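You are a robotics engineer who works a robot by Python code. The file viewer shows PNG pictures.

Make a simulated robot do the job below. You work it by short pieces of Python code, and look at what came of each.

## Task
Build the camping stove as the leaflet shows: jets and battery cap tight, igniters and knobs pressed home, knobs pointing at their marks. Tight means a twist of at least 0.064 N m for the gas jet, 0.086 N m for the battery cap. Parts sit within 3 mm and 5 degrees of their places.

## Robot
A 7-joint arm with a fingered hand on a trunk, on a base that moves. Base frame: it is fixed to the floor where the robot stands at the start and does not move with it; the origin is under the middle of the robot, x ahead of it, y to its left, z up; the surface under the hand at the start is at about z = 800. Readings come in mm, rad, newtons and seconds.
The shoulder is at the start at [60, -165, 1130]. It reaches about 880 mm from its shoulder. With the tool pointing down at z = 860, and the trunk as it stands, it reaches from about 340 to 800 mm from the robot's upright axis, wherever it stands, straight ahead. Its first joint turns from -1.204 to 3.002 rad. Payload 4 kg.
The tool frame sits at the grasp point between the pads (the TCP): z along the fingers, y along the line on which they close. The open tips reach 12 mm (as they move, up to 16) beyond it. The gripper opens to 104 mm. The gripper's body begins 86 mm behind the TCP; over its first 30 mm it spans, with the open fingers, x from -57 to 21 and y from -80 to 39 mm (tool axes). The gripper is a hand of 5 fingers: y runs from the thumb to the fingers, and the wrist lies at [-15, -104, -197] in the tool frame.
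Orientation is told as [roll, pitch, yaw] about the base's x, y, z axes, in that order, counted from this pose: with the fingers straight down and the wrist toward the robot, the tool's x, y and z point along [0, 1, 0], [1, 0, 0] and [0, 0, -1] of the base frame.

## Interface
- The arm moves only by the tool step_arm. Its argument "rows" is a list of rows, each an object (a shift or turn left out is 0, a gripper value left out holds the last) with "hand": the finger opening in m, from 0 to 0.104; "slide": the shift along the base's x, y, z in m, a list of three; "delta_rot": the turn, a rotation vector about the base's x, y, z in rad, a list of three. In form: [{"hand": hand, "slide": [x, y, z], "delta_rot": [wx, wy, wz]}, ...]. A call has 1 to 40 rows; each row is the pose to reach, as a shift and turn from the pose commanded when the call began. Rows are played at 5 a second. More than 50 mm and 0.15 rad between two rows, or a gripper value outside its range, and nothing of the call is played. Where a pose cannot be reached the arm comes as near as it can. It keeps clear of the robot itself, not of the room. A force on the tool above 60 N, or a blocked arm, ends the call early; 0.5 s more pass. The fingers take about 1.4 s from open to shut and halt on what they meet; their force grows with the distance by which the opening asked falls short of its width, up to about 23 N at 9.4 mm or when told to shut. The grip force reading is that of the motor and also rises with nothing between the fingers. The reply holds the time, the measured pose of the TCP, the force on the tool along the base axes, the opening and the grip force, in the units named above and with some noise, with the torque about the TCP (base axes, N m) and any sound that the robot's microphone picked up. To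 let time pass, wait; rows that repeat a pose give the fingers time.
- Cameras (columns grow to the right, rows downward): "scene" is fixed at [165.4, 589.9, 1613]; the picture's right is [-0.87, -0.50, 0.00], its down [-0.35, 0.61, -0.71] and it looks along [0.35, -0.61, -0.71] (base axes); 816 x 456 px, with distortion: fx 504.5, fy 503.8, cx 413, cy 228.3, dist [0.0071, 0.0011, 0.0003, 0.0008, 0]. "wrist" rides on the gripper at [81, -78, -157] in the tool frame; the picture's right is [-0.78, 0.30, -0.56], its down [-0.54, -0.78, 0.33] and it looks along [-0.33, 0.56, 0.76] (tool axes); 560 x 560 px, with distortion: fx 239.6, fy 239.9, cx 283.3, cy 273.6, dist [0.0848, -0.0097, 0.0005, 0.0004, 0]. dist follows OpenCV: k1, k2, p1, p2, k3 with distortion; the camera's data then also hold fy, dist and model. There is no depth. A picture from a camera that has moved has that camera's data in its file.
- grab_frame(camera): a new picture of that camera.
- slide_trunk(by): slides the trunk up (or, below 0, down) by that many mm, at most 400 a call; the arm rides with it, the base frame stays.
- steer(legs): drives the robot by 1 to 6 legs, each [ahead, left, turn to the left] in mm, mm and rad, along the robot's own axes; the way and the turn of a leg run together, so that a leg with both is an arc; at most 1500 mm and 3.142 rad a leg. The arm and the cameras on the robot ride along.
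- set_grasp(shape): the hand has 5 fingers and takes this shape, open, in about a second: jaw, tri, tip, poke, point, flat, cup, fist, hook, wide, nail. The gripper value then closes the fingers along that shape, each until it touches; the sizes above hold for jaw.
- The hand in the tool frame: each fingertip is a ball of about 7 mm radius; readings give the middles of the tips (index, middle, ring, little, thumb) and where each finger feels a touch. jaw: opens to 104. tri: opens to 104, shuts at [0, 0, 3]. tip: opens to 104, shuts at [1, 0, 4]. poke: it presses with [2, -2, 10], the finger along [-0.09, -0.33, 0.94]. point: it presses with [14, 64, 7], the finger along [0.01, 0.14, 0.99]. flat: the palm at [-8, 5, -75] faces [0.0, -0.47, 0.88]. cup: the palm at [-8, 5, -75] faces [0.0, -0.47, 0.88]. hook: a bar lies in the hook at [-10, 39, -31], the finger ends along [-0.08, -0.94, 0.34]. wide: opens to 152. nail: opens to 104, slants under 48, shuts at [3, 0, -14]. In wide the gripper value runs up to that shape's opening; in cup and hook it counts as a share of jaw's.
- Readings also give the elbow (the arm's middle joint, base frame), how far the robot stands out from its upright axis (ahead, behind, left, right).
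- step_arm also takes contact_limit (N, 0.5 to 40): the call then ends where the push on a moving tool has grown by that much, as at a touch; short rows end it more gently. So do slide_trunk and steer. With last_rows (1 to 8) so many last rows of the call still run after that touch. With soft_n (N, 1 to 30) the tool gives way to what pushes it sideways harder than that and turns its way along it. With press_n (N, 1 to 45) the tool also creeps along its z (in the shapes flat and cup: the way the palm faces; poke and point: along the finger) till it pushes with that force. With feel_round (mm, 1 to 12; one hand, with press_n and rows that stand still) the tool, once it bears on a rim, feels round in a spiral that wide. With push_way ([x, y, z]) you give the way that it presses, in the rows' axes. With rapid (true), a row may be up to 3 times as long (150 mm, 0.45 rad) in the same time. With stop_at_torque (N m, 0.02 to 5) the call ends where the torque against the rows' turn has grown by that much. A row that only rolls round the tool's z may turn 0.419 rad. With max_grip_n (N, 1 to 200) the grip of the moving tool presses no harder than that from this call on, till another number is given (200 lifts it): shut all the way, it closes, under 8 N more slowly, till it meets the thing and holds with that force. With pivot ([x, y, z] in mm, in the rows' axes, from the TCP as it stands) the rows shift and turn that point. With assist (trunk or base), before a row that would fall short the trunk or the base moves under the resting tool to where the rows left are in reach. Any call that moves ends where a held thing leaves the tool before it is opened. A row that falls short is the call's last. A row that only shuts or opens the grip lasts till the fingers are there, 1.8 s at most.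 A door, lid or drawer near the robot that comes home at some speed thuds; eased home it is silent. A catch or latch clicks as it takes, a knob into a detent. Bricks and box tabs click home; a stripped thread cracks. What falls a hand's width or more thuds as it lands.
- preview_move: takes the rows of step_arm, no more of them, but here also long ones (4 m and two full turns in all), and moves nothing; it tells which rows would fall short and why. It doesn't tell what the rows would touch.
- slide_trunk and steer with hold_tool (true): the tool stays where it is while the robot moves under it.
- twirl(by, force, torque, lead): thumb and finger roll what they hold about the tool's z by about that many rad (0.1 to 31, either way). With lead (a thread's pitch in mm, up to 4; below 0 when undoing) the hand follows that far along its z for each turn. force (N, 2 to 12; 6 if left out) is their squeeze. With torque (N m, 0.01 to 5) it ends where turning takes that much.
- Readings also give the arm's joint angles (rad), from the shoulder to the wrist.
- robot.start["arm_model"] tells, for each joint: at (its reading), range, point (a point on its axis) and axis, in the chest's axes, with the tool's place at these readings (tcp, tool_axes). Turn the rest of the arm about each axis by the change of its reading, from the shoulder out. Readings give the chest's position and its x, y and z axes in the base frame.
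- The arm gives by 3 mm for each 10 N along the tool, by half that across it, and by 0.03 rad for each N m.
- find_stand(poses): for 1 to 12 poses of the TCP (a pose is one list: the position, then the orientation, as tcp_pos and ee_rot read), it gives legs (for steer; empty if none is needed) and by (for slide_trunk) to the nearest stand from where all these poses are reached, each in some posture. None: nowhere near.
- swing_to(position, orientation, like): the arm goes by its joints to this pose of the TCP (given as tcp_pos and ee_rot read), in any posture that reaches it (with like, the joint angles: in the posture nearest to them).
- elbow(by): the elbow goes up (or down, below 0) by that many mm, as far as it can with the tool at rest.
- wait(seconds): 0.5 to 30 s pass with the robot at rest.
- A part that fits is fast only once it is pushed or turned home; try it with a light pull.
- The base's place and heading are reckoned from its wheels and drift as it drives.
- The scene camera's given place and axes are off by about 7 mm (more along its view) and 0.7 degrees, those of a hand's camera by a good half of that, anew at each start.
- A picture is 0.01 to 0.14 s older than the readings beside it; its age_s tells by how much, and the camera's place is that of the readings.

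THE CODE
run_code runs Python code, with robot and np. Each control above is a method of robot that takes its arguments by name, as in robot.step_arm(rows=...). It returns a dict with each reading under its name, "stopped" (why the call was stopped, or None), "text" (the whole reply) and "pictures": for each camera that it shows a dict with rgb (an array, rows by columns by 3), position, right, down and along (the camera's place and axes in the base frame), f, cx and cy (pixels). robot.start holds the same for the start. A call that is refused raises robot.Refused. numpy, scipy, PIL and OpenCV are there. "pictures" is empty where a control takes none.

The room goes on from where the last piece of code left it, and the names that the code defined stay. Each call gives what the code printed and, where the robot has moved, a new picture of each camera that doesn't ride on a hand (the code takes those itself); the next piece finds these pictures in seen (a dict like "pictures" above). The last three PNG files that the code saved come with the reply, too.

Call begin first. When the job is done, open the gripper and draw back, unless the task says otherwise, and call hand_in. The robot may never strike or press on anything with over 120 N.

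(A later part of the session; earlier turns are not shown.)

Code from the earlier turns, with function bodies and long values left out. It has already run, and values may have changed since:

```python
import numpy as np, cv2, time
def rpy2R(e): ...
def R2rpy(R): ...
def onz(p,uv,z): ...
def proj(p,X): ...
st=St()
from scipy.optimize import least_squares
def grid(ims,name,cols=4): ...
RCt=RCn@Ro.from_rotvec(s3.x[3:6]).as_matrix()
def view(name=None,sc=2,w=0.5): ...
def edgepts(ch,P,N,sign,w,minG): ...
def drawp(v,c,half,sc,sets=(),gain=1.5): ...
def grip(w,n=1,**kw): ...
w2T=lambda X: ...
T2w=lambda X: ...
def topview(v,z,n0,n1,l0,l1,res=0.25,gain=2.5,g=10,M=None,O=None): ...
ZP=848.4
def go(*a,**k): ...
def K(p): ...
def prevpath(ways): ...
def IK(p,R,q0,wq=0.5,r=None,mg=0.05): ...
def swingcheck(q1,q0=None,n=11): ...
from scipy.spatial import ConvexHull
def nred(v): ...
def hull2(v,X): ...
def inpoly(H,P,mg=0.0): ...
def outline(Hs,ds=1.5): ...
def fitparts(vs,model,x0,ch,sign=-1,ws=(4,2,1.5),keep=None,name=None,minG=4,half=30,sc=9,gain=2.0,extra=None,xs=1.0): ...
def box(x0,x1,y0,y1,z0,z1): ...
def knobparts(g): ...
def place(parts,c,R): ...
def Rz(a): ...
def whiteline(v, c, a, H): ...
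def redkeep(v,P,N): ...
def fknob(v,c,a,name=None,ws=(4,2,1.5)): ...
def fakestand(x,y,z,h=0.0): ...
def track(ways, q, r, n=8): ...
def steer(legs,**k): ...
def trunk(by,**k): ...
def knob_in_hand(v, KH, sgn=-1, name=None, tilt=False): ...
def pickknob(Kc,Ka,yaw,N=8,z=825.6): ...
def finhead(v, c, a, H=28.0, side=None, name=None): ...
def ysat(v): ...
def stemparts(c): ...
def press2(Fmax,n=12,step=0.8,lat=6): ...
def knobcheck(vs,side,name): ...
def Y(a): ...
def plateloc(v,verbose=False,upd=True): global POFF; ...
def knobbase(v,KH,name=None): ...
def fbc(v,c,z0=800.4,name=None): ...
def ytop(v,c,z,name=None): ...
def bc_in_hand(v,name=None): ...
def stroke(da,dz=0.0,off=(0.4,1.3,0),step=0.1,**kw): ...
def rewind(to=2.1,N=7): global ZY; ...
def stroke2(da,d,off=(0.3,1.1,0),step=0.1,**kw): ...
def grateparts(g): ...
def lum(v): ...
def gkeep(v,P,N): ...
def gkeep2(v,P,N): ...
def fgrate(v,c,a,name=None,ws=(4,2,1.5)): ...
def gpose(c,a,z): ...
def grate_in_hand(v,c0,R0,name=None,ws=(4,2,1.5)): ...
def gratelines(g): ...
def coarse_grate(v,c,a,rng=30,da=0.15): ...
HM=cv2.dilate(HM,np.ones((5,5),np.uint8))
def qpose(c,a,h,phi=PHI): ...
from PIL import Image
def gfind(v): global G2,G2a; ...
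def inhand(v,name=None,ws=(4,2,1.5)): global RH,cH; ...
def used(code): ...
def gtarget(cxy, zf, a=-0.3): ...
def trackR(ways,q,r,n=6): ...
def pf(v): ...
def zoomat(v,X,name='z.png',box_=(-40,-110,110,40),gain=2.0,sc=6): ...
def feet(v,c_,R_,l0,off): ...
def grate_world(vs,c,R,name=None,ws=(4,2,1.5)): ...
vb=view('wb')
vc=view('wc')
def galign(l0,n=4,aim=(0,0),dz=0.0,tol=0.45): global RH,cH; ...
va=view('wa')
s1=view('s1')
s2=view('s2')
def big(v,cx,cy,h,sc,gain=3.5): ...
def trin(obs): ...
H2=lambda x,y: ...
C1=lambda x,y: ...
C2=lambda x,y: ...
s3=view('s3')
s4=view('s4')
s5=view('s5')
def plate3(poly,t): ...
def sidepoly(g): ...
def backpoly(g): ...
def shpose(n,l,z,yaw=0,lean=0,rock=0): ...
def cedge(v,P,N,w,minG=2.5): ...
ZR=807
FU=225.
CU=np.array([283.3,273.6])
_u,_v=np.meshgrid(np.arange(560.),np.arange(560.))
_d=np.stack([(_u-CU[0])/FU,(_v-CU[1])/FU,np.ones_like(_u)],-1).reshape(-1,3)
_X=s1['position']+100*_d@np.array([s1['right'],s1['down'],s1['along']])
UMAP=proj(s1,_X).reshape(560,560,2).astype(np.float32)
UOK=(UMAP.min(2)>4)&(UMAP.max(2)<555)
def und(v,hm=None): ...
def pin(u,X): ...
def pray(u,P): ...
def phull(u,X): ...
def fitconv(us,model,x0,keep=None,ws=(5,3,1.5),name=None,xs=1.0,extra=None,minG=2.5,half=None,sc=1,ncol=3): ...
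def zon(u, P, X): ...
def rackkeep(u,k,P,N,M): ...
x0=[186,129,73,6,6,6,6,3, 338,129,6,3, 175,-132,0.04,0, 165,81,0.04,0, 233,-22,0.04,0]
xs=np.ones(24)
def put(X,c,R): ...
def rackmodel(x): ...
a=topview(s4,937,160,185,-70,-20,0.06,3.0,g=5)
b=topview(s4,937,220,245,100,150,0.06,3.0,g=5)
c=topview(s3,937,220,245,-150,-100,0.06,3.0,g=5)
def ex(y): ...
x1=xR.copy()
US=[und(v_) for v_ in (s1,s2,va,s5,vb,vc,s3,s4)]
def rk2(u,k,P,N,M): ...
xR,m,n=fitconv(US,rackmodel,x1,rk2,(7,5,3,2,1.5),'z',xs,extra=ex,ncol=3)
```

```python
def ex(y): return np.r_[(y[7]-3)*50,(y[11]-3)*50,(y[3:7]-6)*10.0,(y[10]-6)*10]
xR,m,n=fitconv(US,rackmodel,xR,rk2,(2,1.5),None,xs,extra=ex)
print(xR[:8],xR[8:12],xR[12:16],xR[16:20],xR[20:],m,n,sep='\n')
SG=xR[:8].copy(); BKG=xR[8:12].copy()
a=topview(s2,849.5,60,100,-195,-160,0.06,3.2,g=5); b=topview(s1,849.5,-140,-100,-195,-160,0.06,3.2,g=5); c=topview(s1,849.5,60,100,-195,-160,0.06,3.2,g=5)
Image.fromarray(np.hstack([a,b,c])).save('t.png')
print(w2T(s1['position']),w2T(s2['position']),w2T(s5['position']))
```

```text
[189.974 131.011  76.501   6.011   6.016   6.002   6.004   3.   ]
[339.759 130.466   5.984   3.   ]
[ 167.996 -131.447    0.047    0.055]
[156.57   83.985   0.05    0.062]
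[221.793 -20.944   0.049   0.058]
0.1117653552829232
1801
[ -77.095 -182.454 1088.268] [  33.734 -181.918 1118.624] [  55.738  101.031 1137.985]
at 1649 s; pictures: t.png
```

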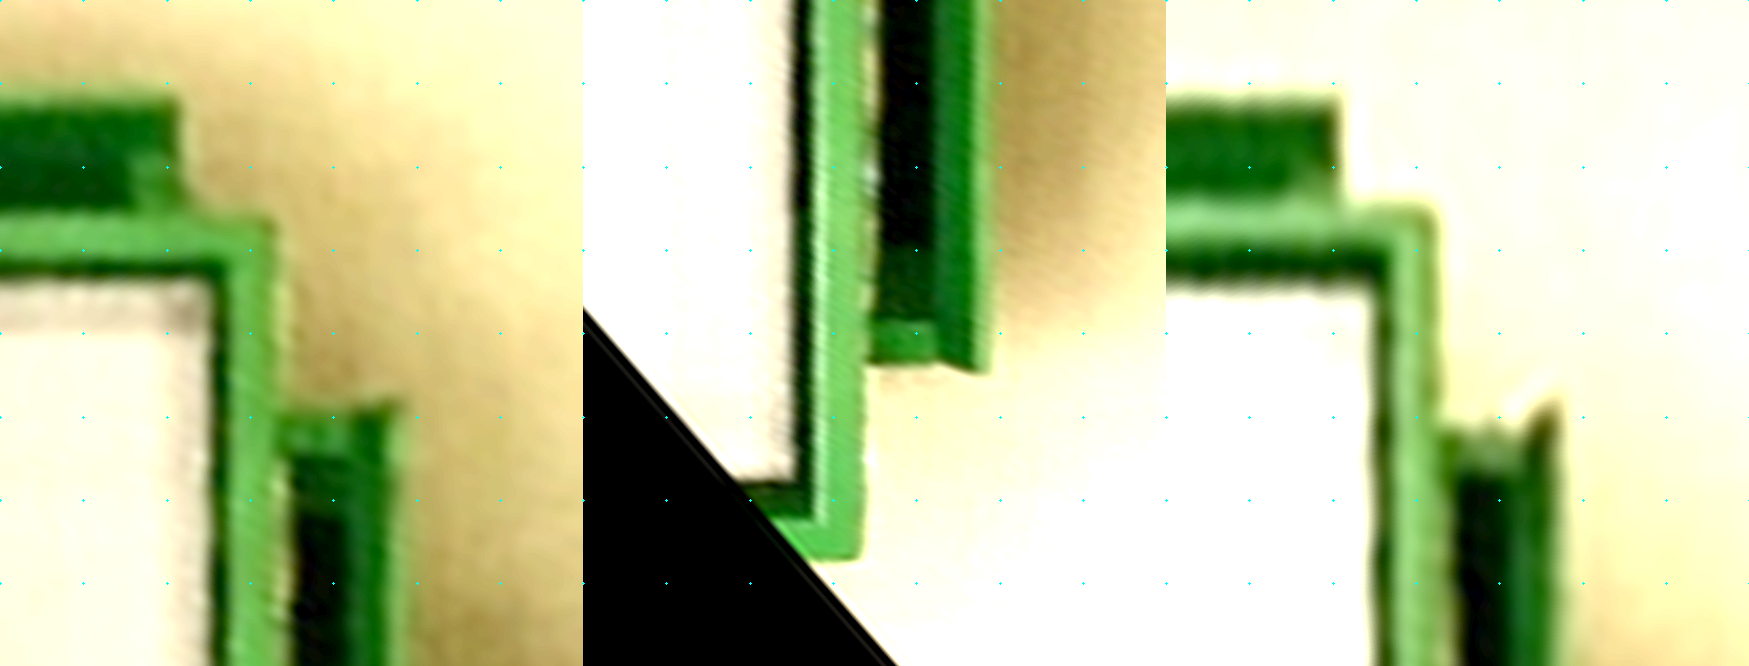

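```python
def shgrip(c,R,x,z):
    # tool pose gripping a plate (pose c,R) at local x,z ; tool x = local x, tool z = -local z
    Rt_=R@np.diag([1,-1,-1.]); return c+R@np.array([x,0,z])-Rt_@np.array([0,0,3.5]),Rt_
cS1,RS1=shpose(xR[12],xR[13],ZR,xR[14],xR[15]); cS2,RS2=shpose(xR[16],xR[17],ZR,xR[18],xR[19]); cBk,RBk=shpose(xR[20],xR[21],ZR,xR[22],xR[23])
for (c_,R_,l) in((cS1,RS1,-182),(cS2,RS2,182)):
    p,R=shgrip(c_,R_,9,89); print(p,R2rpy(R))
    prevpath([(p+[0,0,70],R),(p,R),(p+[0,0,100],R),(T2w([90,l*0.9,1000]),Y(-0.7)),(T2w([-14,l,1000]),Y(-1.87)),(T2w([-14,l,912]),Y(-1.87))])
print(st.last['joint angles'])
r=robot.set_grasp(shape='tri'); st.last=r; print(r['text'])
r=grip(0,3); print(r['fingertips'])
r=grip(24,3); print(r['fingertips'])
v=view('w')
```

```text
[ 573.117 -395.78   899.361] [ 0.     0.055 -0.253]
would fall short: row 5, 6 (row 5: joint 6, 7 at its end (1 is at the shoulder); short by 28.0 mm and 0.297 rad; another posture of the arm reaches the last pose; with assist the robot looks for a place from which the rows are in reach)
[ 626.505 -186.738  899.32 ] [ 0.     0.062 -0.25 ]
would fall short: row 5, 6 (row 5: joint 2 at its end (1 is at the shoulder); short by 54.0 mm and 0.593 rad; no clear posture reaches the last pose from here; it does with the base 71.0 mm ahead and 71.0 to the left; it does with the tool turned by [0.506, -0.157, 0.0] rad about the base axes; with assist the robot looks for a place from which the rows are in reach)
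[1.171, 0.38, -1.63, 1.635, 0.527, -1.445, 1.696]
time: 1650.3
tcp_pos: [575.8, -246.5, 984.1]
ee_rot: [0.002, 0.002, -0.298]
ft_force: [0.1, 0.0, 0.0]
torque: [-0.02, 0.01, 0.0]
width: 95.3
gripper_force: 0.0
shape: tri
fingertips: [[7.9, 58.8, 3.0], [-8.5, 53.4, 3.6], [-24.7, -6.7, -56.4], [-35.7, -8.1, -61.2], [0.1, -59.1, 2.3]]
joint angles: [1.171, 0.38, -1.63, 1.635, 0.529, -1.445, 1.696]
elbow: [365.5, -530.7, 1244.0]
trunk travel left (down, up): [-868.0, 42.0]
robot x, y, heading: [10.6, -251.1, -0.002]
stands out: [638.0, 240.0, 240.0, 337.0]
chest position: [13.8, -255.6, 1372.1]
chest axes: [[1.0, -0.0017, -0.0029], [0.0017, 1.0, 0.0016], [0.0029, -0.0016, 1.0]]
t=1656.3 pos=[575.8, -246.5, 984.1] rot=[0.002, 0.002, -0.298] F=[-0.2, -0.5, -0.7] T=[0.02, 0.05, 0.02] w=21.3 gf=14.6 stop=None mean force: [0.01, -0.09, 0.0] | joints allow a turn about the tool's z of: [2.269, -1.222]
[[7.5, 49.3, 5.4], [-8.5, 2.6, 4.6], [-24.7, -6.7, -56.4], [-35.9, -8.3, -63.1], [1.1, -0.8, 1.8]]
t=1657.8 pos=[575.8, -246.5, 984.1] rot=[0.002, 0.002, -0.298] F=[-0.5, 0.5, -0.3] T=[0.01, -0.03, 0.02] w=22.5 gf=0.0 stop=None mean force: [-0.11, 0.09, -0.01] | joints allow a turn about the tool's z of: [2.269, -1.222]
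[[9.0, 18.9, 4.0], [-8.3, 19.2, 4.3], [-24.9, -8.4, -55.7], [-36.3, -7.7, -62.1], [-0.2, -20.2, 2.8]]
at 1658 s; pictures: scene, w.png
```

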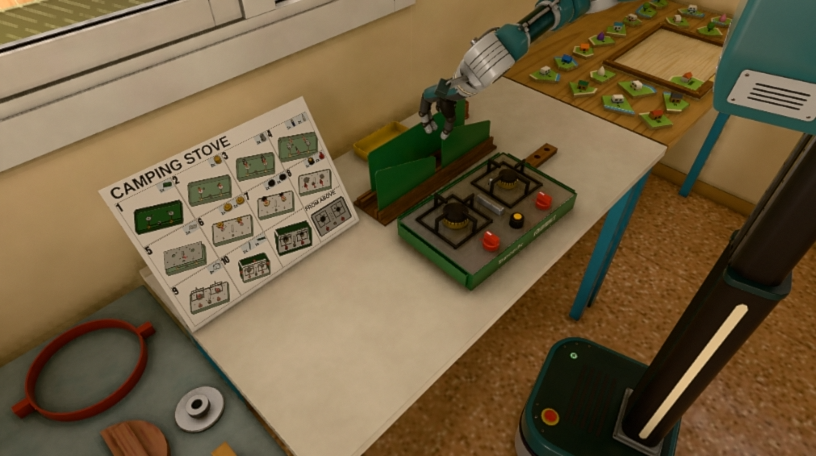

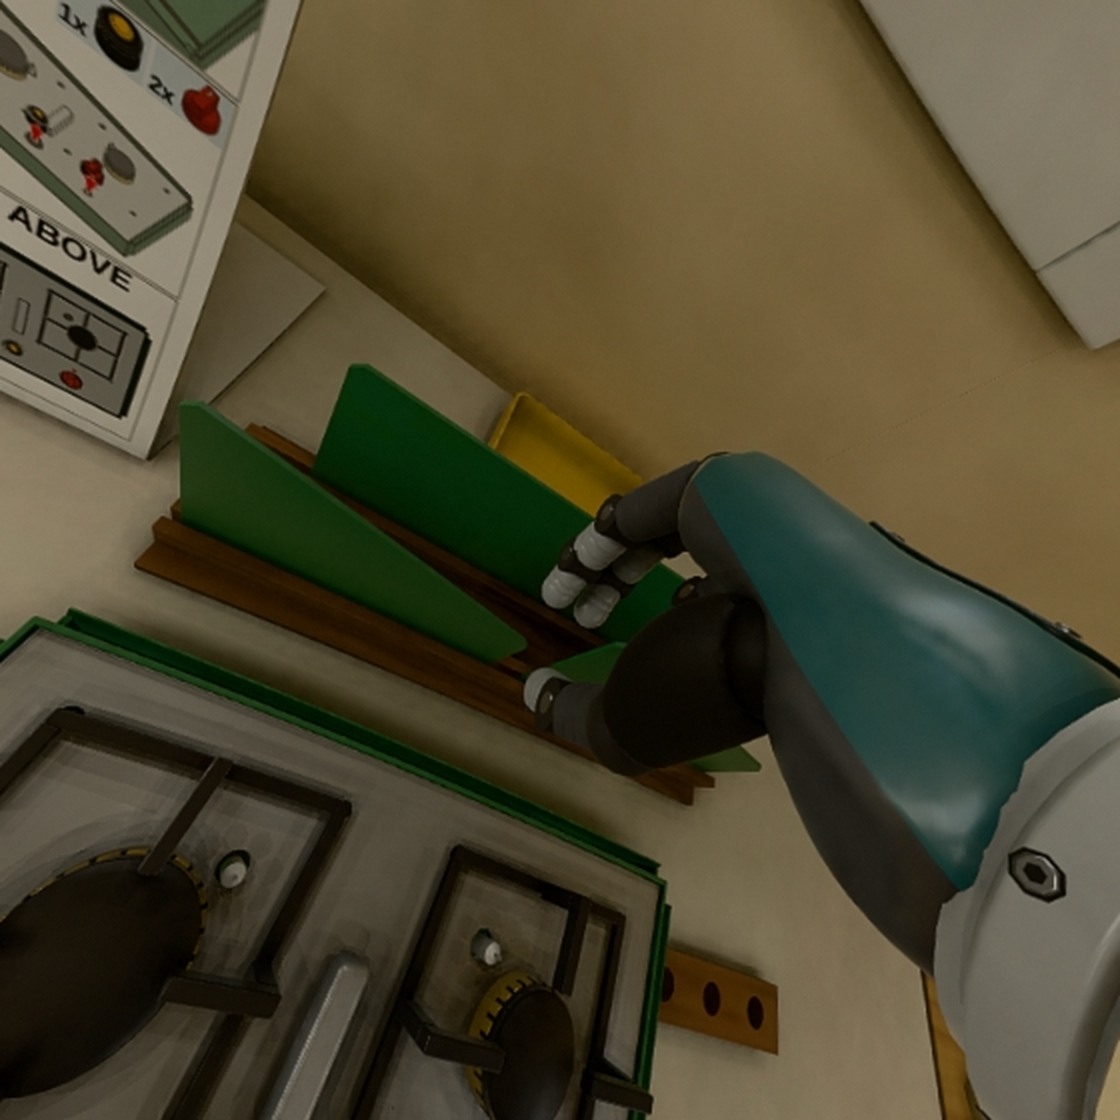

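```python
r=grip(8,2); print(r['fingertips'])
r=grip(0,2); print(r['fingertips'],r.get('touch'))
r=grip(22,3); print(r['fingertips'])
qn=np.array(st.last['joint angles'])
def sideways(c_,R_,l):
    p,R=shgrip(c_,R_,9,89)
    return [(p+[0,0,70],R),(p,R),(p+[0,0,100],R),(T2w([90,l*0.9,1000]),Y(-0.7)),(T2w([30,l,1000]),Y(-1.3)),(T2w([-14,l,1000]),Y(-1.87)),(T2w([-14,l,912]),Y(-1.87))]
for (bx,by,bz) in [(10,15,1250),(10,15,1370),(0,-100,1370),(60,200,1250),(60,200,1350),(100,350,1250),(100,350,1350)]:
    r_=fakestand(bx,by-7,bz); print(bx,by,bz)
    for (c_,R_,l) in((cS1,RS1,-182),(cS2,RS2,182)):
        W=sideways(c_,R_,l); q0_,e=IK(*W[0],qn,0.3,r_)
        q,w_,E=trackR(W,q0_,r_,n=3); print('   ',l,np.round(q0_,2),round(e,1),np.round(q,2),round(w_,2),round(E,1))
```

```text
t=1659.6 pos=[575.8, -246.5, 984.1] rot=[0.002, 0.002, -0.298] F=[-0.2, -0.3, -0.4] T=[-0.02, 0.02, -0.02] w=8.8 gf=0.1 stop=None mean force: [0.28, -0.07, 0.08] | joints allow a turn about the tool's z of: [2.269, -1.222]
[[8.1, 7.7, 2.1], [-8.5, 6.6, 1.5], [-25.5, -6.7, -57.9], [-36.5, -8.4, -63.8], [1.1, -3.5, -0.1]]
t=1660.7 pos=[575.8, -246.5, 984.1] rot=[0.002, 0.002, -0.298] F=[0.2, 0.9, -0.4] T=[-0.03, 0.01, -0.05] w=0.2 gf=14.6 stop=None mean force: [0.1, -0.21, -0.2] | joints allow a turn about the tool's z of: [2.269, -1.222]
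[[8.3, 3.4, 3.6], [-9.2, 2.7, 2.7], [-24.1, -7.4, -58.6], [-36.2, -7.9, -65.1], [-1.4, -1.6, 2.2]] None
t=1662.0 pos=[575.8, -246.5, 984.1] rot=[0.002, 0.002, -0.298] F=[0.9, 0.0, -0.7] T=[0.01, 0.05, -0.03] w=21.3 gf=0.0 stop=None mean force: [-0.06, -0.17, 0.05] | joints allow a turn about the tool's z of: [2.269, -1.222]
[[7.7, 17.9, 4.5], [-8.9, 18.4, 3.4], [-24.9, -6.9, -55.7], [-35.8, -8.3, -61.6], [0.0, -19.9, 3.1]]
10 15 1250
    -182 [ 1.29  1.3  -1.46  1.65  1.09 -0.95  0.76] 0.0 [ 1.12  1.35 -1.53  2.04  0.97 -1.82  2.61] 0.05 0.1
    182 [ 1.34  0.86 -1.48  1.68  0.88 -1.24  1.17] 0.0 [ 1.89 -0.02 -2.52  1.5   2.08 -1.37  2.95] 0.05 13.5
10 15 1370
    -182 [ 1.17  1.19 -1.65  1.49  0.94 -0.67  0.92] 0.0 [ 0.16  1.01 -0.59  1.81  0.48 -1.84  2.37] 0.05 0.0
    182 [ 1.19  0.78 -1.61  1.52  0.72 -1.02  1.29] 0.0 [ 0.3  -0.35 -0.18  1.36 -0.88 -1.96  1.92] 0.05 55.1
0 -100 1370
    -182 [ 1.18  1.04 -1.65  1.64  0.73 -0.88  1.23] 0.0 [ 0.71  0.94 -1.31  1.87  0.76 -1.9   2.82] 0.05 0.0
    182 [ 1.19  0.52 -1.6   1.45  0.67 -1.16  1.41] 0.0 [ 0.49 -0.35 -0.49  1.01 -0.49 -1.96  2.33] 0.05 84.5
60 200 1250
    -182 [ 1.19  1.45 -1.38  1.25  1.56 -0.79  0.06] 0.0 [ 0.44  1.68 -0.99  1.77  0.98 -1.36  2.22] 0.52 0.0
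    182 [ 1.3   1.27 -1.46  1.68  1.06 -0.98  0.81] 0.0 [ 1.32  0.87 -1.7   1.93  1.2  -1.96  2.95] 0.05 5.7
60 200 1350
    -182 [ 0.9   1.34 -1.29  1.12  1.61 -0.58  0.  ] 0.0 [ 0.22  1.47 -0.88  1.6   0.83 -1.27  2.29] 0.67 0.0
    182 [ 1.2   1.19 -1.61  1.56  0.93 -0.76  0.95] 0.0 [ 0.91  0.79 -1.44  1.76  0.88 -1.94  2.86] 0.05 2.0
100 350 1250
    -182 [ 1.08  1.16 -0.73  0.33  1.54 -1.07 -0.76] 0.0 [ 0.21  0.67  0.9   1.3  -0.26 -1.54  0.82] 0.09 6.0
    182 [ 1.24  1.44 -1.43  1.42  1.39 -0.82  0.31] 0.0 [ 1.15  1.29 -1.54  2.    0.99 -1.84  2.62] 0.05 0.1
100 350 1350
    -182 [ 0.98  1.04 -0.83  0.12  1.82 -0.88 -0.97] 11.3 [ 0.1   0.66  0.8   1.11 -0.18 -1.31  1.01] 0.09 27.8
    182 [ 1.06  1.34 -1.49  1.3   1.37 -0.58  0.34] 0.0 [ 0.39  1.07 -0.84  1.82  0.62 -1.85  2.47] 0.05 0.0
at 1662 s; pictures: scene
```

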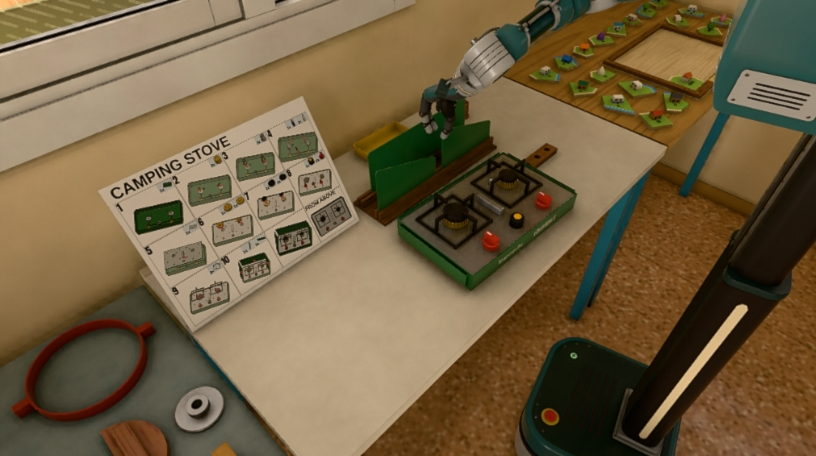

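```python
print(w2T(st.p),st.last['joint angles'])
for yw,pt,pp in[(1.6,-0.7,[450,-150,1100]),(2.0,-0.7,[420,-150,1100]),(1.9,-0.5,[420,-150,1100])]:
    R=rpy2R([0,pt,yw]); print('along',R@RCt[:,2])
    prevpath([(np.array([520,-220,1060]),Y(0)),(np.array(pp,float),rpy2R([0,pt/2,1.0])),(np.array(pp,float),R)])
```

```text
[130.  20. 985.] [1.171, 0.38, -1.63, 1.635, 0.529, -1.445, 1.696]
along [ 0.31   0.924 -0.226]
every row is in reach
along [-0.075  0.971 -0.226]
every row is in reach
along [ 0.043  0.914 -0.403]
every row is in reach
at 1662 s; pictures: scene
```

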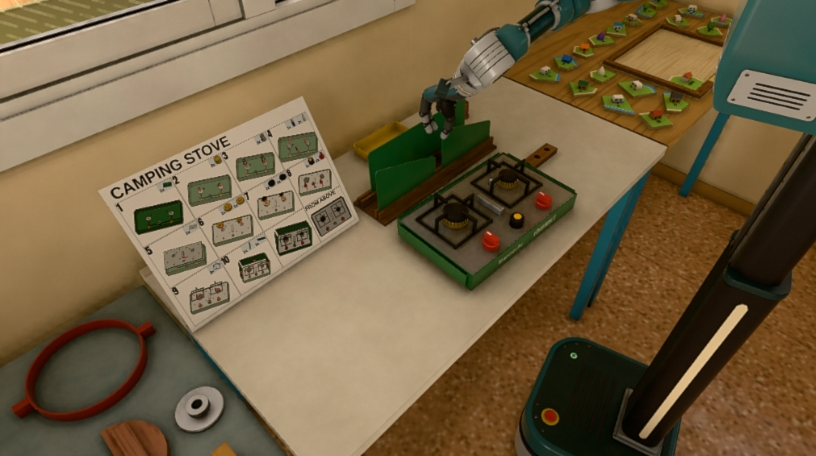

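```python
go([520,-220,1060],Y(0),step=30); go([420,-150,1100],rpy2R([0,-0.35,1.0]),step=30); r=go([420,-150,1100],rpy2R([0,-0.7,2.0]),step=30)
vl=view('w'); print(vl['r']['joint angles'],vl['r']['elbow'],vl['position'])
print(proj(vl,np.array([[165,590,1613.],[160,530,0],[60,200,0],[400,530,0],[160,770,0]]))*2)
```

```text
t=1663.4 pos=[521.6, -219.4, 1060.6] rot=[0.006, 0.001, 0.001] F=[0.6, -0.3, 0.6] T=[-0.02, 0.0, -0.03] w=21.3 gf=0.0 stop=None joints allow a turn about the tool's z of: [1.745, -4.014]
t=1665.5 pos=[418.9, -150.4, 1099.7] rot=[-0.002, -0.355, 1.002] F=[-1.5, -0.6, 0.1] T=[0.0, -0.02, 0.05] w=21.3 gf=0.0 stop=None joints allow a turn about the tool's z of: [1.396, -3.142]
t=1667.9 pos=[419.4, -151.2, 1101.2] rot=[0.002, -0.704, 2.001] F=[0.2, -0.4, 0.0] T=[0.03, 0.02, -0.01] w=21.3 gf=0.1 stop=None joints allow a turn about the tool's z of: [4.538, -6.283]
[1.637, 0.44, -2.248, 1.585, 0.307, 0.906, 0.916] [385.9, -547.6, 1378.1] [ 411.44  -326.202 1169.405]
[[733.638 168.94 ]
 [232.203 830.491]
 [-21.248 948.583]
 [311.319 906.802]
 [313.621 765.684]]
at 1668 s; pictures: scene, w.png
```

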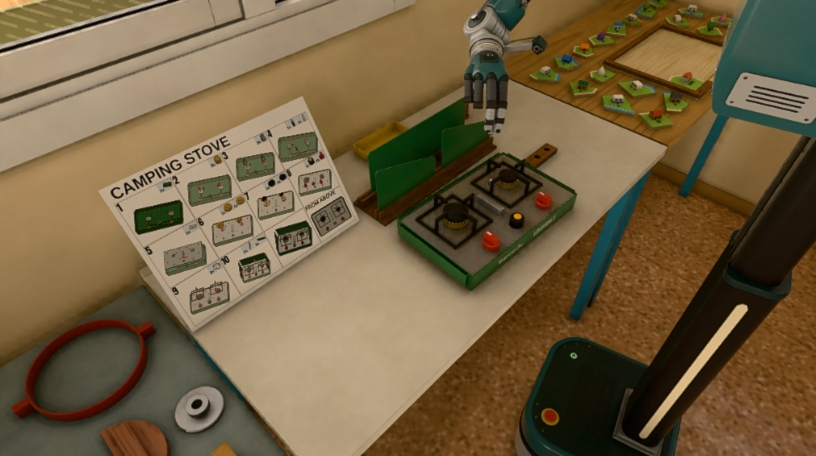

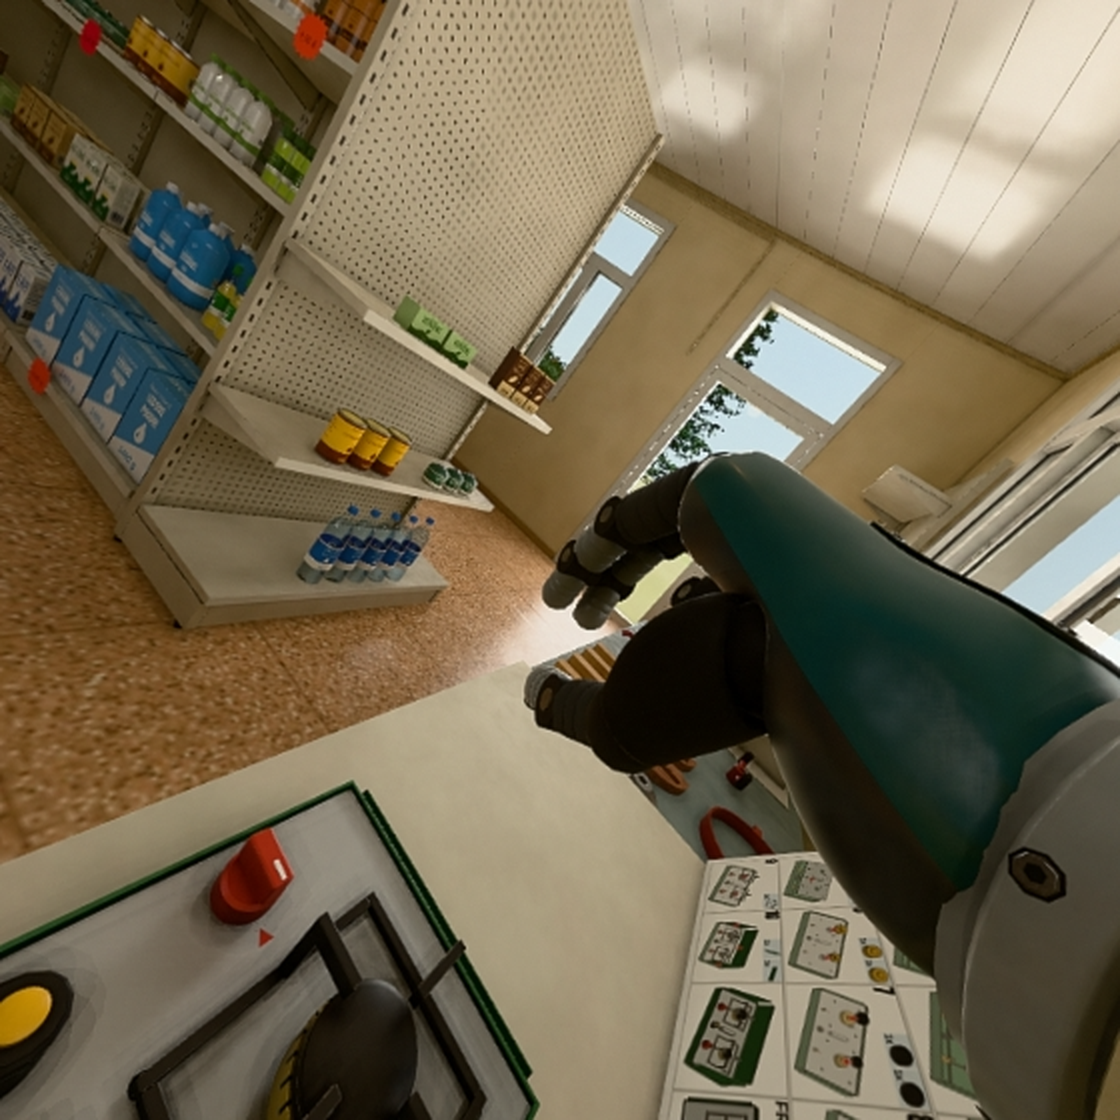

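```python
for nm,px,z in[('shelf foot near',(182,630),0),('shelf foot far',(432,603),0),('upright foot',(117,540),0),('table corner',(527,661),800),('table edge',(5,862),800),('grey front',(560,660),800),('grey front2',(620,630),800)]:
    print(nm,onz(vl,np.array(H2(*px)),z))
```

```text
shelf foot near [-390.284  813.596    0.   ]
shelf foot far [-119.835 1860.711    0.   ]
upright foot [-775.894  905.097    0.   ]
table corner [418.434 428.913 800.   ]
table edge [ 268.597 -135.481  800.   ]
grey front [465.311 521.59  800.   ]
grey front2 [560.471 929.616 800.   ]
at 1668 s; pictures: none, as the robot has not moved
```

```python
go([420,-170,1100],rpy2R([0,-0.35,1.0]),step=30); go([480,-300,1080],Y(0.2),step=30); r=go([480,-560,1040],Y(-0.25),step=30)
print(r['joint angles'])
r=steer([[40,420,0]])
print(r['joint angles'],r['chest position'])
prevpath(sideways(cS1,RS1,-182))
```

```text
t=1670.6 pos=[420.2, -169.2, 1100.8] rot=[0.004, -0.354, 1.004] F=[0.2, -0.1, 0.5] T=[-0.01, 0.0, -0.02] w=21.3 gf=0.0 stop=None joints allow a turn about the tool's z of: [1.396, -3.316]
t=1672.7 pos=[478.2, -300.2, 1080.7] rot=[0.003, 0.001, 0.202] F=[-0.4, -0.1, 0.7] T=[-0.02, -0.02, -0.02] w=21.3 gf=0.1 stop=None joints allow a turn about the tool's z of: [1.745, -4.014]
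t=1675.1 pos=[479.1, -559.9, 1039.8] rot=[0.007, 0.001, -0.248] F=[-0.3, -0.1, 0.8] T=[-0.01, 0.04, 0.04] w=21.3 gf=0.1 stop=None joints allow a turn about the tool's z of: [1.92, -0.698]
[1.265, 1.374, -1.709, 2.121, 0.607, -0.988, 1.356]
t=1678.3 pos=[522.1, -143.4, 1039.9] rot=[0.007, 0.001, -0.246] F=[-0.2, -0.2, 0.1] T=[-0.02, 0.0, -0.06] w=21.3 gf=0.1 stop=None 
[51.3, 167.4, -0.006]
[1.265, 1.374, -1.709, 2.121, 0.607, -0.988, 1.356] [53.5, 159.4, 1378.6]
every row is in reach
at 1679 s; pictures: scene
```

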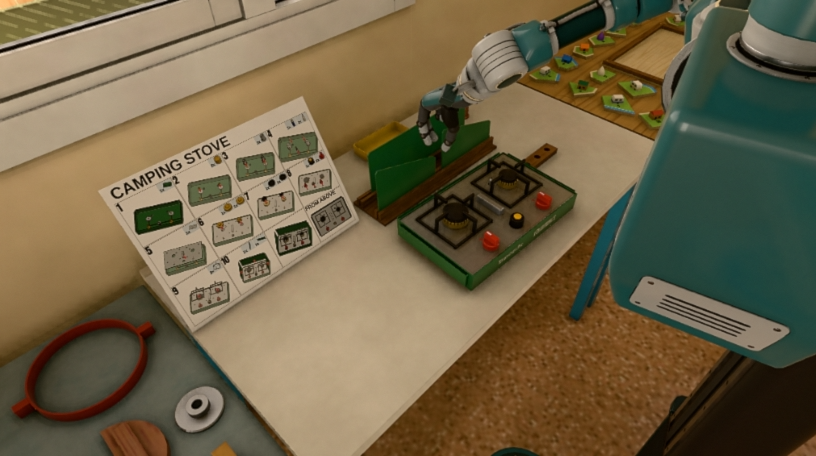

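```python
go(T2w([60,-100,1010]),Y(-0.9),step=25); go(T2w([-14,-182,1000]),Y(-1.87),step=25)
d1=view('d1'); print(d1['r']['joint angles'],d1['r']['elbow'])
go(T2w([-14,-182,950]),Y(-1.87),step=15)
d2=view('d2'); print(d2['r']['joint angles'],d2['r']['elbow'])
```

```text
t=1681.1 pos=[470.0, -341.6, 1012.1] rot=[0.004, 0.001, -0.9] F=[0.4, -0.6, 0.0] T=[0.02, 0.06, -0.02] w=21.3 gf=0.0 stop=None joints allow a turn about the tool's z of: [2.094, -0.698]
t=1683.2 pos=[377.4, -395.9, 999.3] rot=[-0.002, -0.002, -1.871] F=[0.1, -0.3, -1.0] T=[-0.02, -0.01, -0.01] w=21.3 gf=0.0 stop=None joints allow a turn about the tool's z of: [1.222, -1.571]
[1.08, 1.576, -1.648, 1.81, 0.885, -1.436, 2.33] [127.5, -340.4, 1371.0]
t=1684.9 pos=[376.8, -396.3, 948.8] rot=[-0.005, -0.002, -1.867] F=[-0.2, -0.6, 0.3] T=[0.01, 0.03, 0.02] w=21.3 gf=0.0 stop=None joints allow a turn about the tool's z of: [1.222, -6.283]
[1.0, 1.491, -1.691, 1.716, 0.852, -1.337, 2.405] [149.7, -337.8, 1352.1]
at 1685 s; pictures: scene, d1.png, d2.png
```

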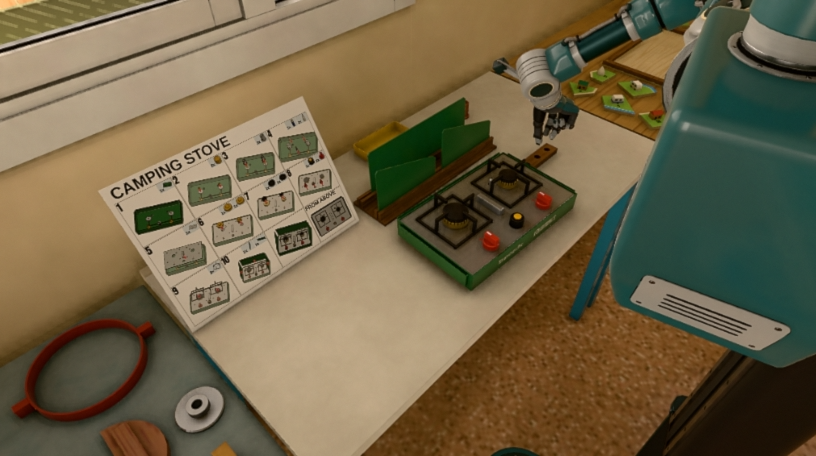

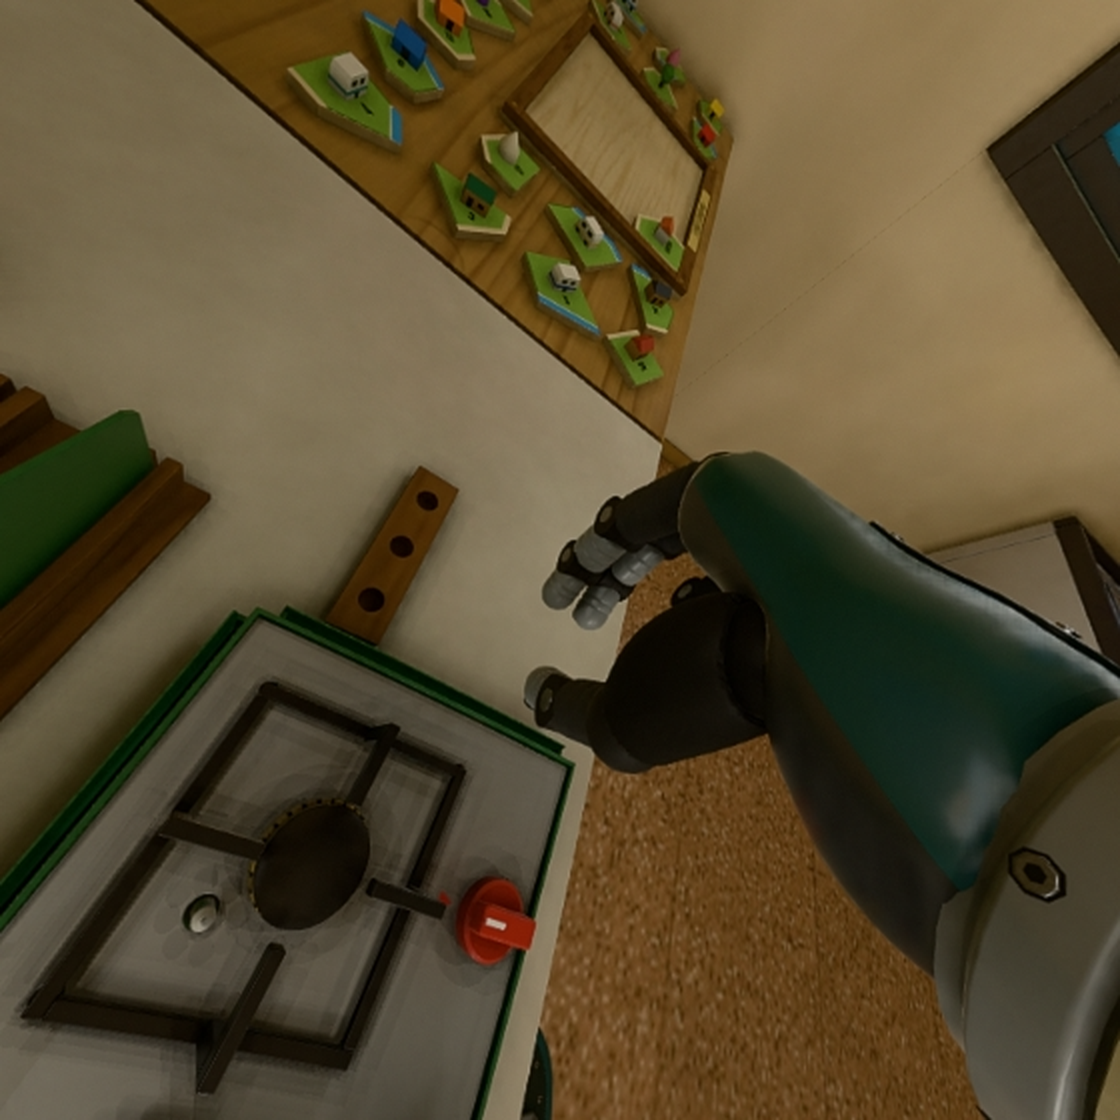

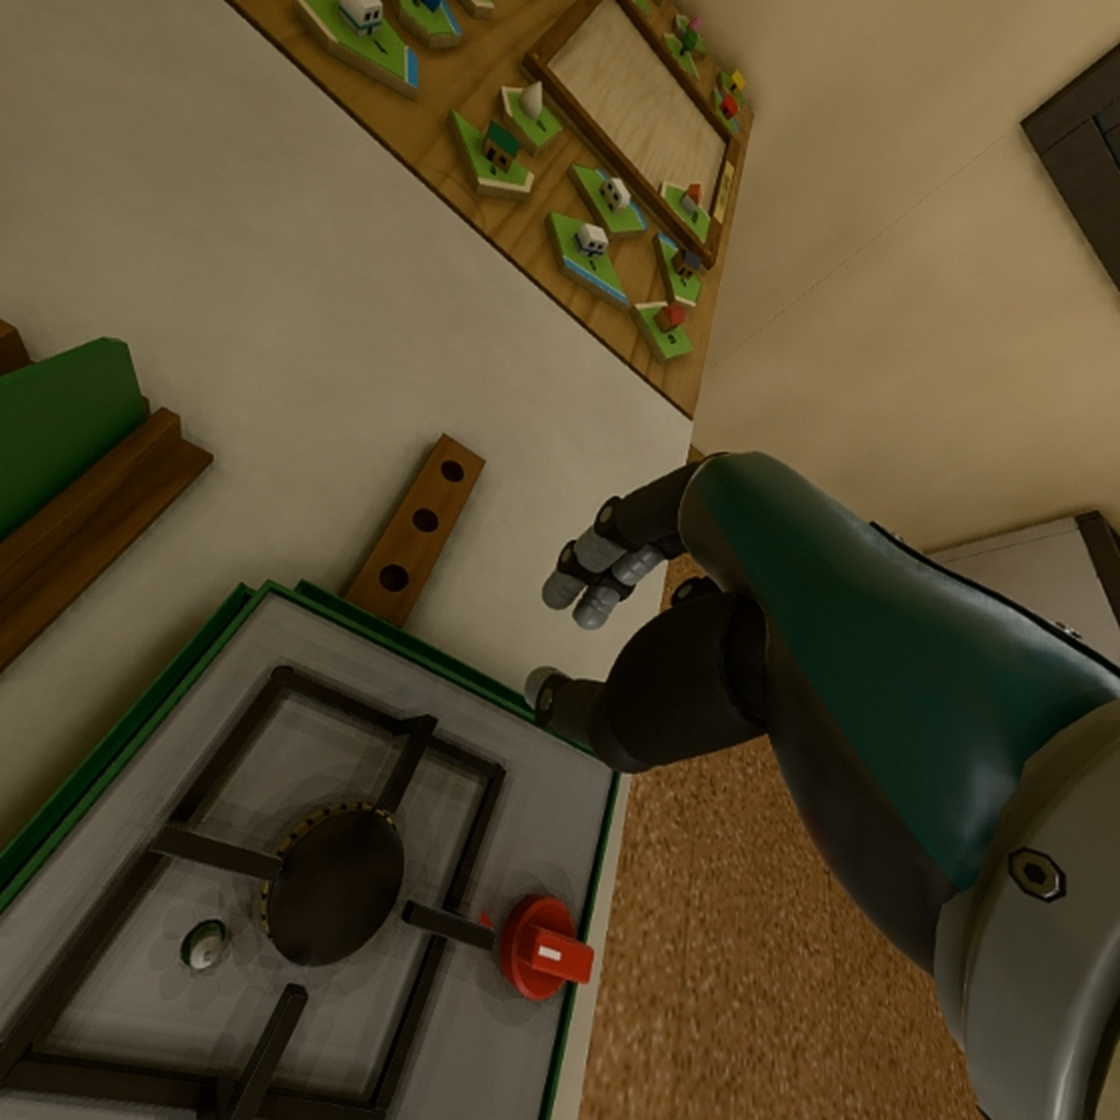

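```python
HMtip=HM.copy()
def handmask(vs):
    A=np.array([v_['rgb'].astype(float) for v_ in vs]); return A
# hand mask for the tri shape (polygon drawn round the hand, 1x px)
HM=np.zeros((560,560),np.uint8)
cv2.fillPoly(HM,[np.array([(533,590),(590,490),(690,445),(765,440),(880,510),(1119,640),(1119,1119),(965,1119),(925,985),(830,895),(760,750),(630,788),(585,755),(530,735),(512,690),(525,640)])//2],1)
def traysegs(g):
    pn0,pn1,pl0,pl1,RN,RL,ZRm,LL,LN,LB,LW,ZL=g; S=[]
    # (a,b,outward normal,kind)
    S+=[([pn0,pl0,ZP],[pn0,pl1,ZP],[-1,0,0],'p'),([pn1,pl0,ZP],[pn1,pl1,ZP],[1,0,0],'p'),([pn0,pl0,ZP],[pn1,pl0,ZP],[0,-1,0],'p'),([pn0,pl1,ZP],[pn1,pl1,ZP],[0,1,0],'p')]
    S+=[([LB,-LW,ZL],[LB,LW,ZL],[1,0,0],'s'),([-RN,-RL,ZRm],[-RN,RL,ZRm],[-1,0,0],'s')]
    for s in(-1,1):
        S+=[([-LN,s*LL,ZL],[LN,s*LL,ZL],[0,s,0],'s'),([RN,s*(LW+2),ZRm],[RN,s*RL,ZRm],[1,0,0],'s'),([RN+1.5,s*LW,ZL-2.5],[LB,s*LW,ZL],[0,s,0],'e')]
        for t in(-1,1):
            S+=[([t*(LN+2),s*RL,ZRm],[t*RN,s*RL,ZRm],[0,s,0],'s'),([t*LN,s*(RL+1.5),ZL-2.5],[t*LN,s*LL,ZL],[t,0,0],'e')]
    return [(np.array(a,float),np.array(b,float),np.array(o_,float),k) for a,b,o_,k in S]
TG=np.array([-104.7,106,-175.3,175.3,109.5,179.5,853.5,187.2,98.8,117.2,173.5,850.])
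def traypose(x): # dx,dy,yaw,dz
    return T2w([-24,0,0])+[x[0],x[1],x[3]],Rz(-0.3+x[2])
def segedges(u,g,x,w,hide=()):
    c,R=traypose(x); out=[]
    Hs=[h for h in(phull(u,X) for X in hide) if h is not None]
    for i,(a,b,o_,k) in enumerate(traysegs(g)):
        a,b,o_=R@a+c,R@b+c,R@o_; L=np.linalg.norm(b-a)
        X=a+(b-a)*np.linspace(1.0/L,1-1.0/L,max(4,int(L/2.0)))[:,None]
        side=((u['position']-X)@o_)/(u['position'][2]-X[:,2])
        X=X[(side<(0.05 if k!='e' else 0.15))&((X-u['position'])@u['along']>40)]
        if len(X)==0: continue
        P=pin(u,X); T_=pin(u,X+(b-a)/L)-P; N=np.c_[T_[:,1],-T_[:,0]]; N/=np.linalg.norm(N,axis=1)[:,None]; N*=np.sign(((pin(u,X+o_)-P)*N).sum(1))[:,None]
        m=(P.min(1)>6)&(P.max(1)<553); P,N=P[m],N[m]; Q=np.round(P).astype(int); m=u['ok'][Q[:,1],Q[:,0]]
        for h in Hs:
            if len(P): m&=inpoly(h,P)>2.5
        if not m.any(): continue
        if 'rb' not in u: im=np.sqrt(u['rgb'].astype(float)+2)*16; u['rb']=(im[...,0]+im[...,2])/2
        E=edgepts(u['rb'],P[m],N[m],-1 if k=='p' else 1,w,4)
        if len(E): out.append((i,E))
    return out
def segres(u,g,x,Es):
    c,R=traypose(x); S=traysegs(g); o=[]
    for i,E in Es:
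        nrm=np.cross(R@S[i][0]+c-u['position'],R@S[i][1]+c-u['position']); nrm/=np.linalg.norm(nrm)
        nc=np.array([nrm@u['right'],nrm@u['down']]); o.append(pray(u,E)@nrm*FU/np.linalg.norm(nc))
    return np.concatenate(o) if o else np.zeros(0)
def traydraw(u,g,x,Es,c=None,half=280,sc=1,more=()):
    c_,R=traypose(x); X=np.vstack([put(a+(b-a)*np.linspace(0,1,max(3,int(np.linalg.norm(b-a)/4)))[:,None],c_,R) for a,b,_,_ in traysegs(g)]); X=X[(X-u['position'])@u['along']>40]
    return drawp(u,np.array([280,280]) if c is None else c,half,sc,[(pin(u,X),(0,255,255))]+([(np.vstack([E for _,E in Es]),(255,0,0))] if Es else [])+list(more),2.5)
def ftray(u,x0,ws=(6,4,2,1.5),hide=(),zw=1.0,g=None):
    g=TG if g is None else g; x=np.array(x0,float)
    for w in ws:
        Es=segedges(u,g,x,w,hide)
        s=least_squares(lambda y:np.r_[segres(u,g,y,Es),zw*y[3]*3,(y[2]-x0[2])*100],x,loss='cauchy',f_scale=0.4,x_scale=[1,1,.01,1]); x=s.x
    return x,Es,float(np.median(np.abs(s.fun))),len(s.fun)
VS=[und(v_,HMtip) for v_ in(s1,s2,s5,va,vb,vc)]+[und(d1),und(d2)]
XS=[];ims=[]
for u in VS:
    x,Es,m,n=ftray(u,[2,2,0,0]); XS.append(x); print(x,m,n); ims.append(traydraw(u,TG,x,Es))
grid(ims,'z',3)
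```

```text
[ 1.317  2.854  0.001 -0.57 ] 0.32132888882252675 397
[  6.911   1.82    0.001 -26.435] 0.10062550886227786 248
[ 1.605  3.39  -0.001  0.334] 0.49851835026362296 467
[ 1.697  3.236  0.002 -0.351] 0.4130676959408399 590
[0.407 3.678 0.003 0.312] 0.48572169489342504 757
[ 29.282  14.005   0.001 -36.459] 0.10323218998397905 509
[ 2.84  -0.636 -0.002 -0.777] 0.3434320588589522 477
[ 3.131  0.161 -0.002  1.874] 0.3076617781212754 361
at 1685 s; pictures: z.png
```

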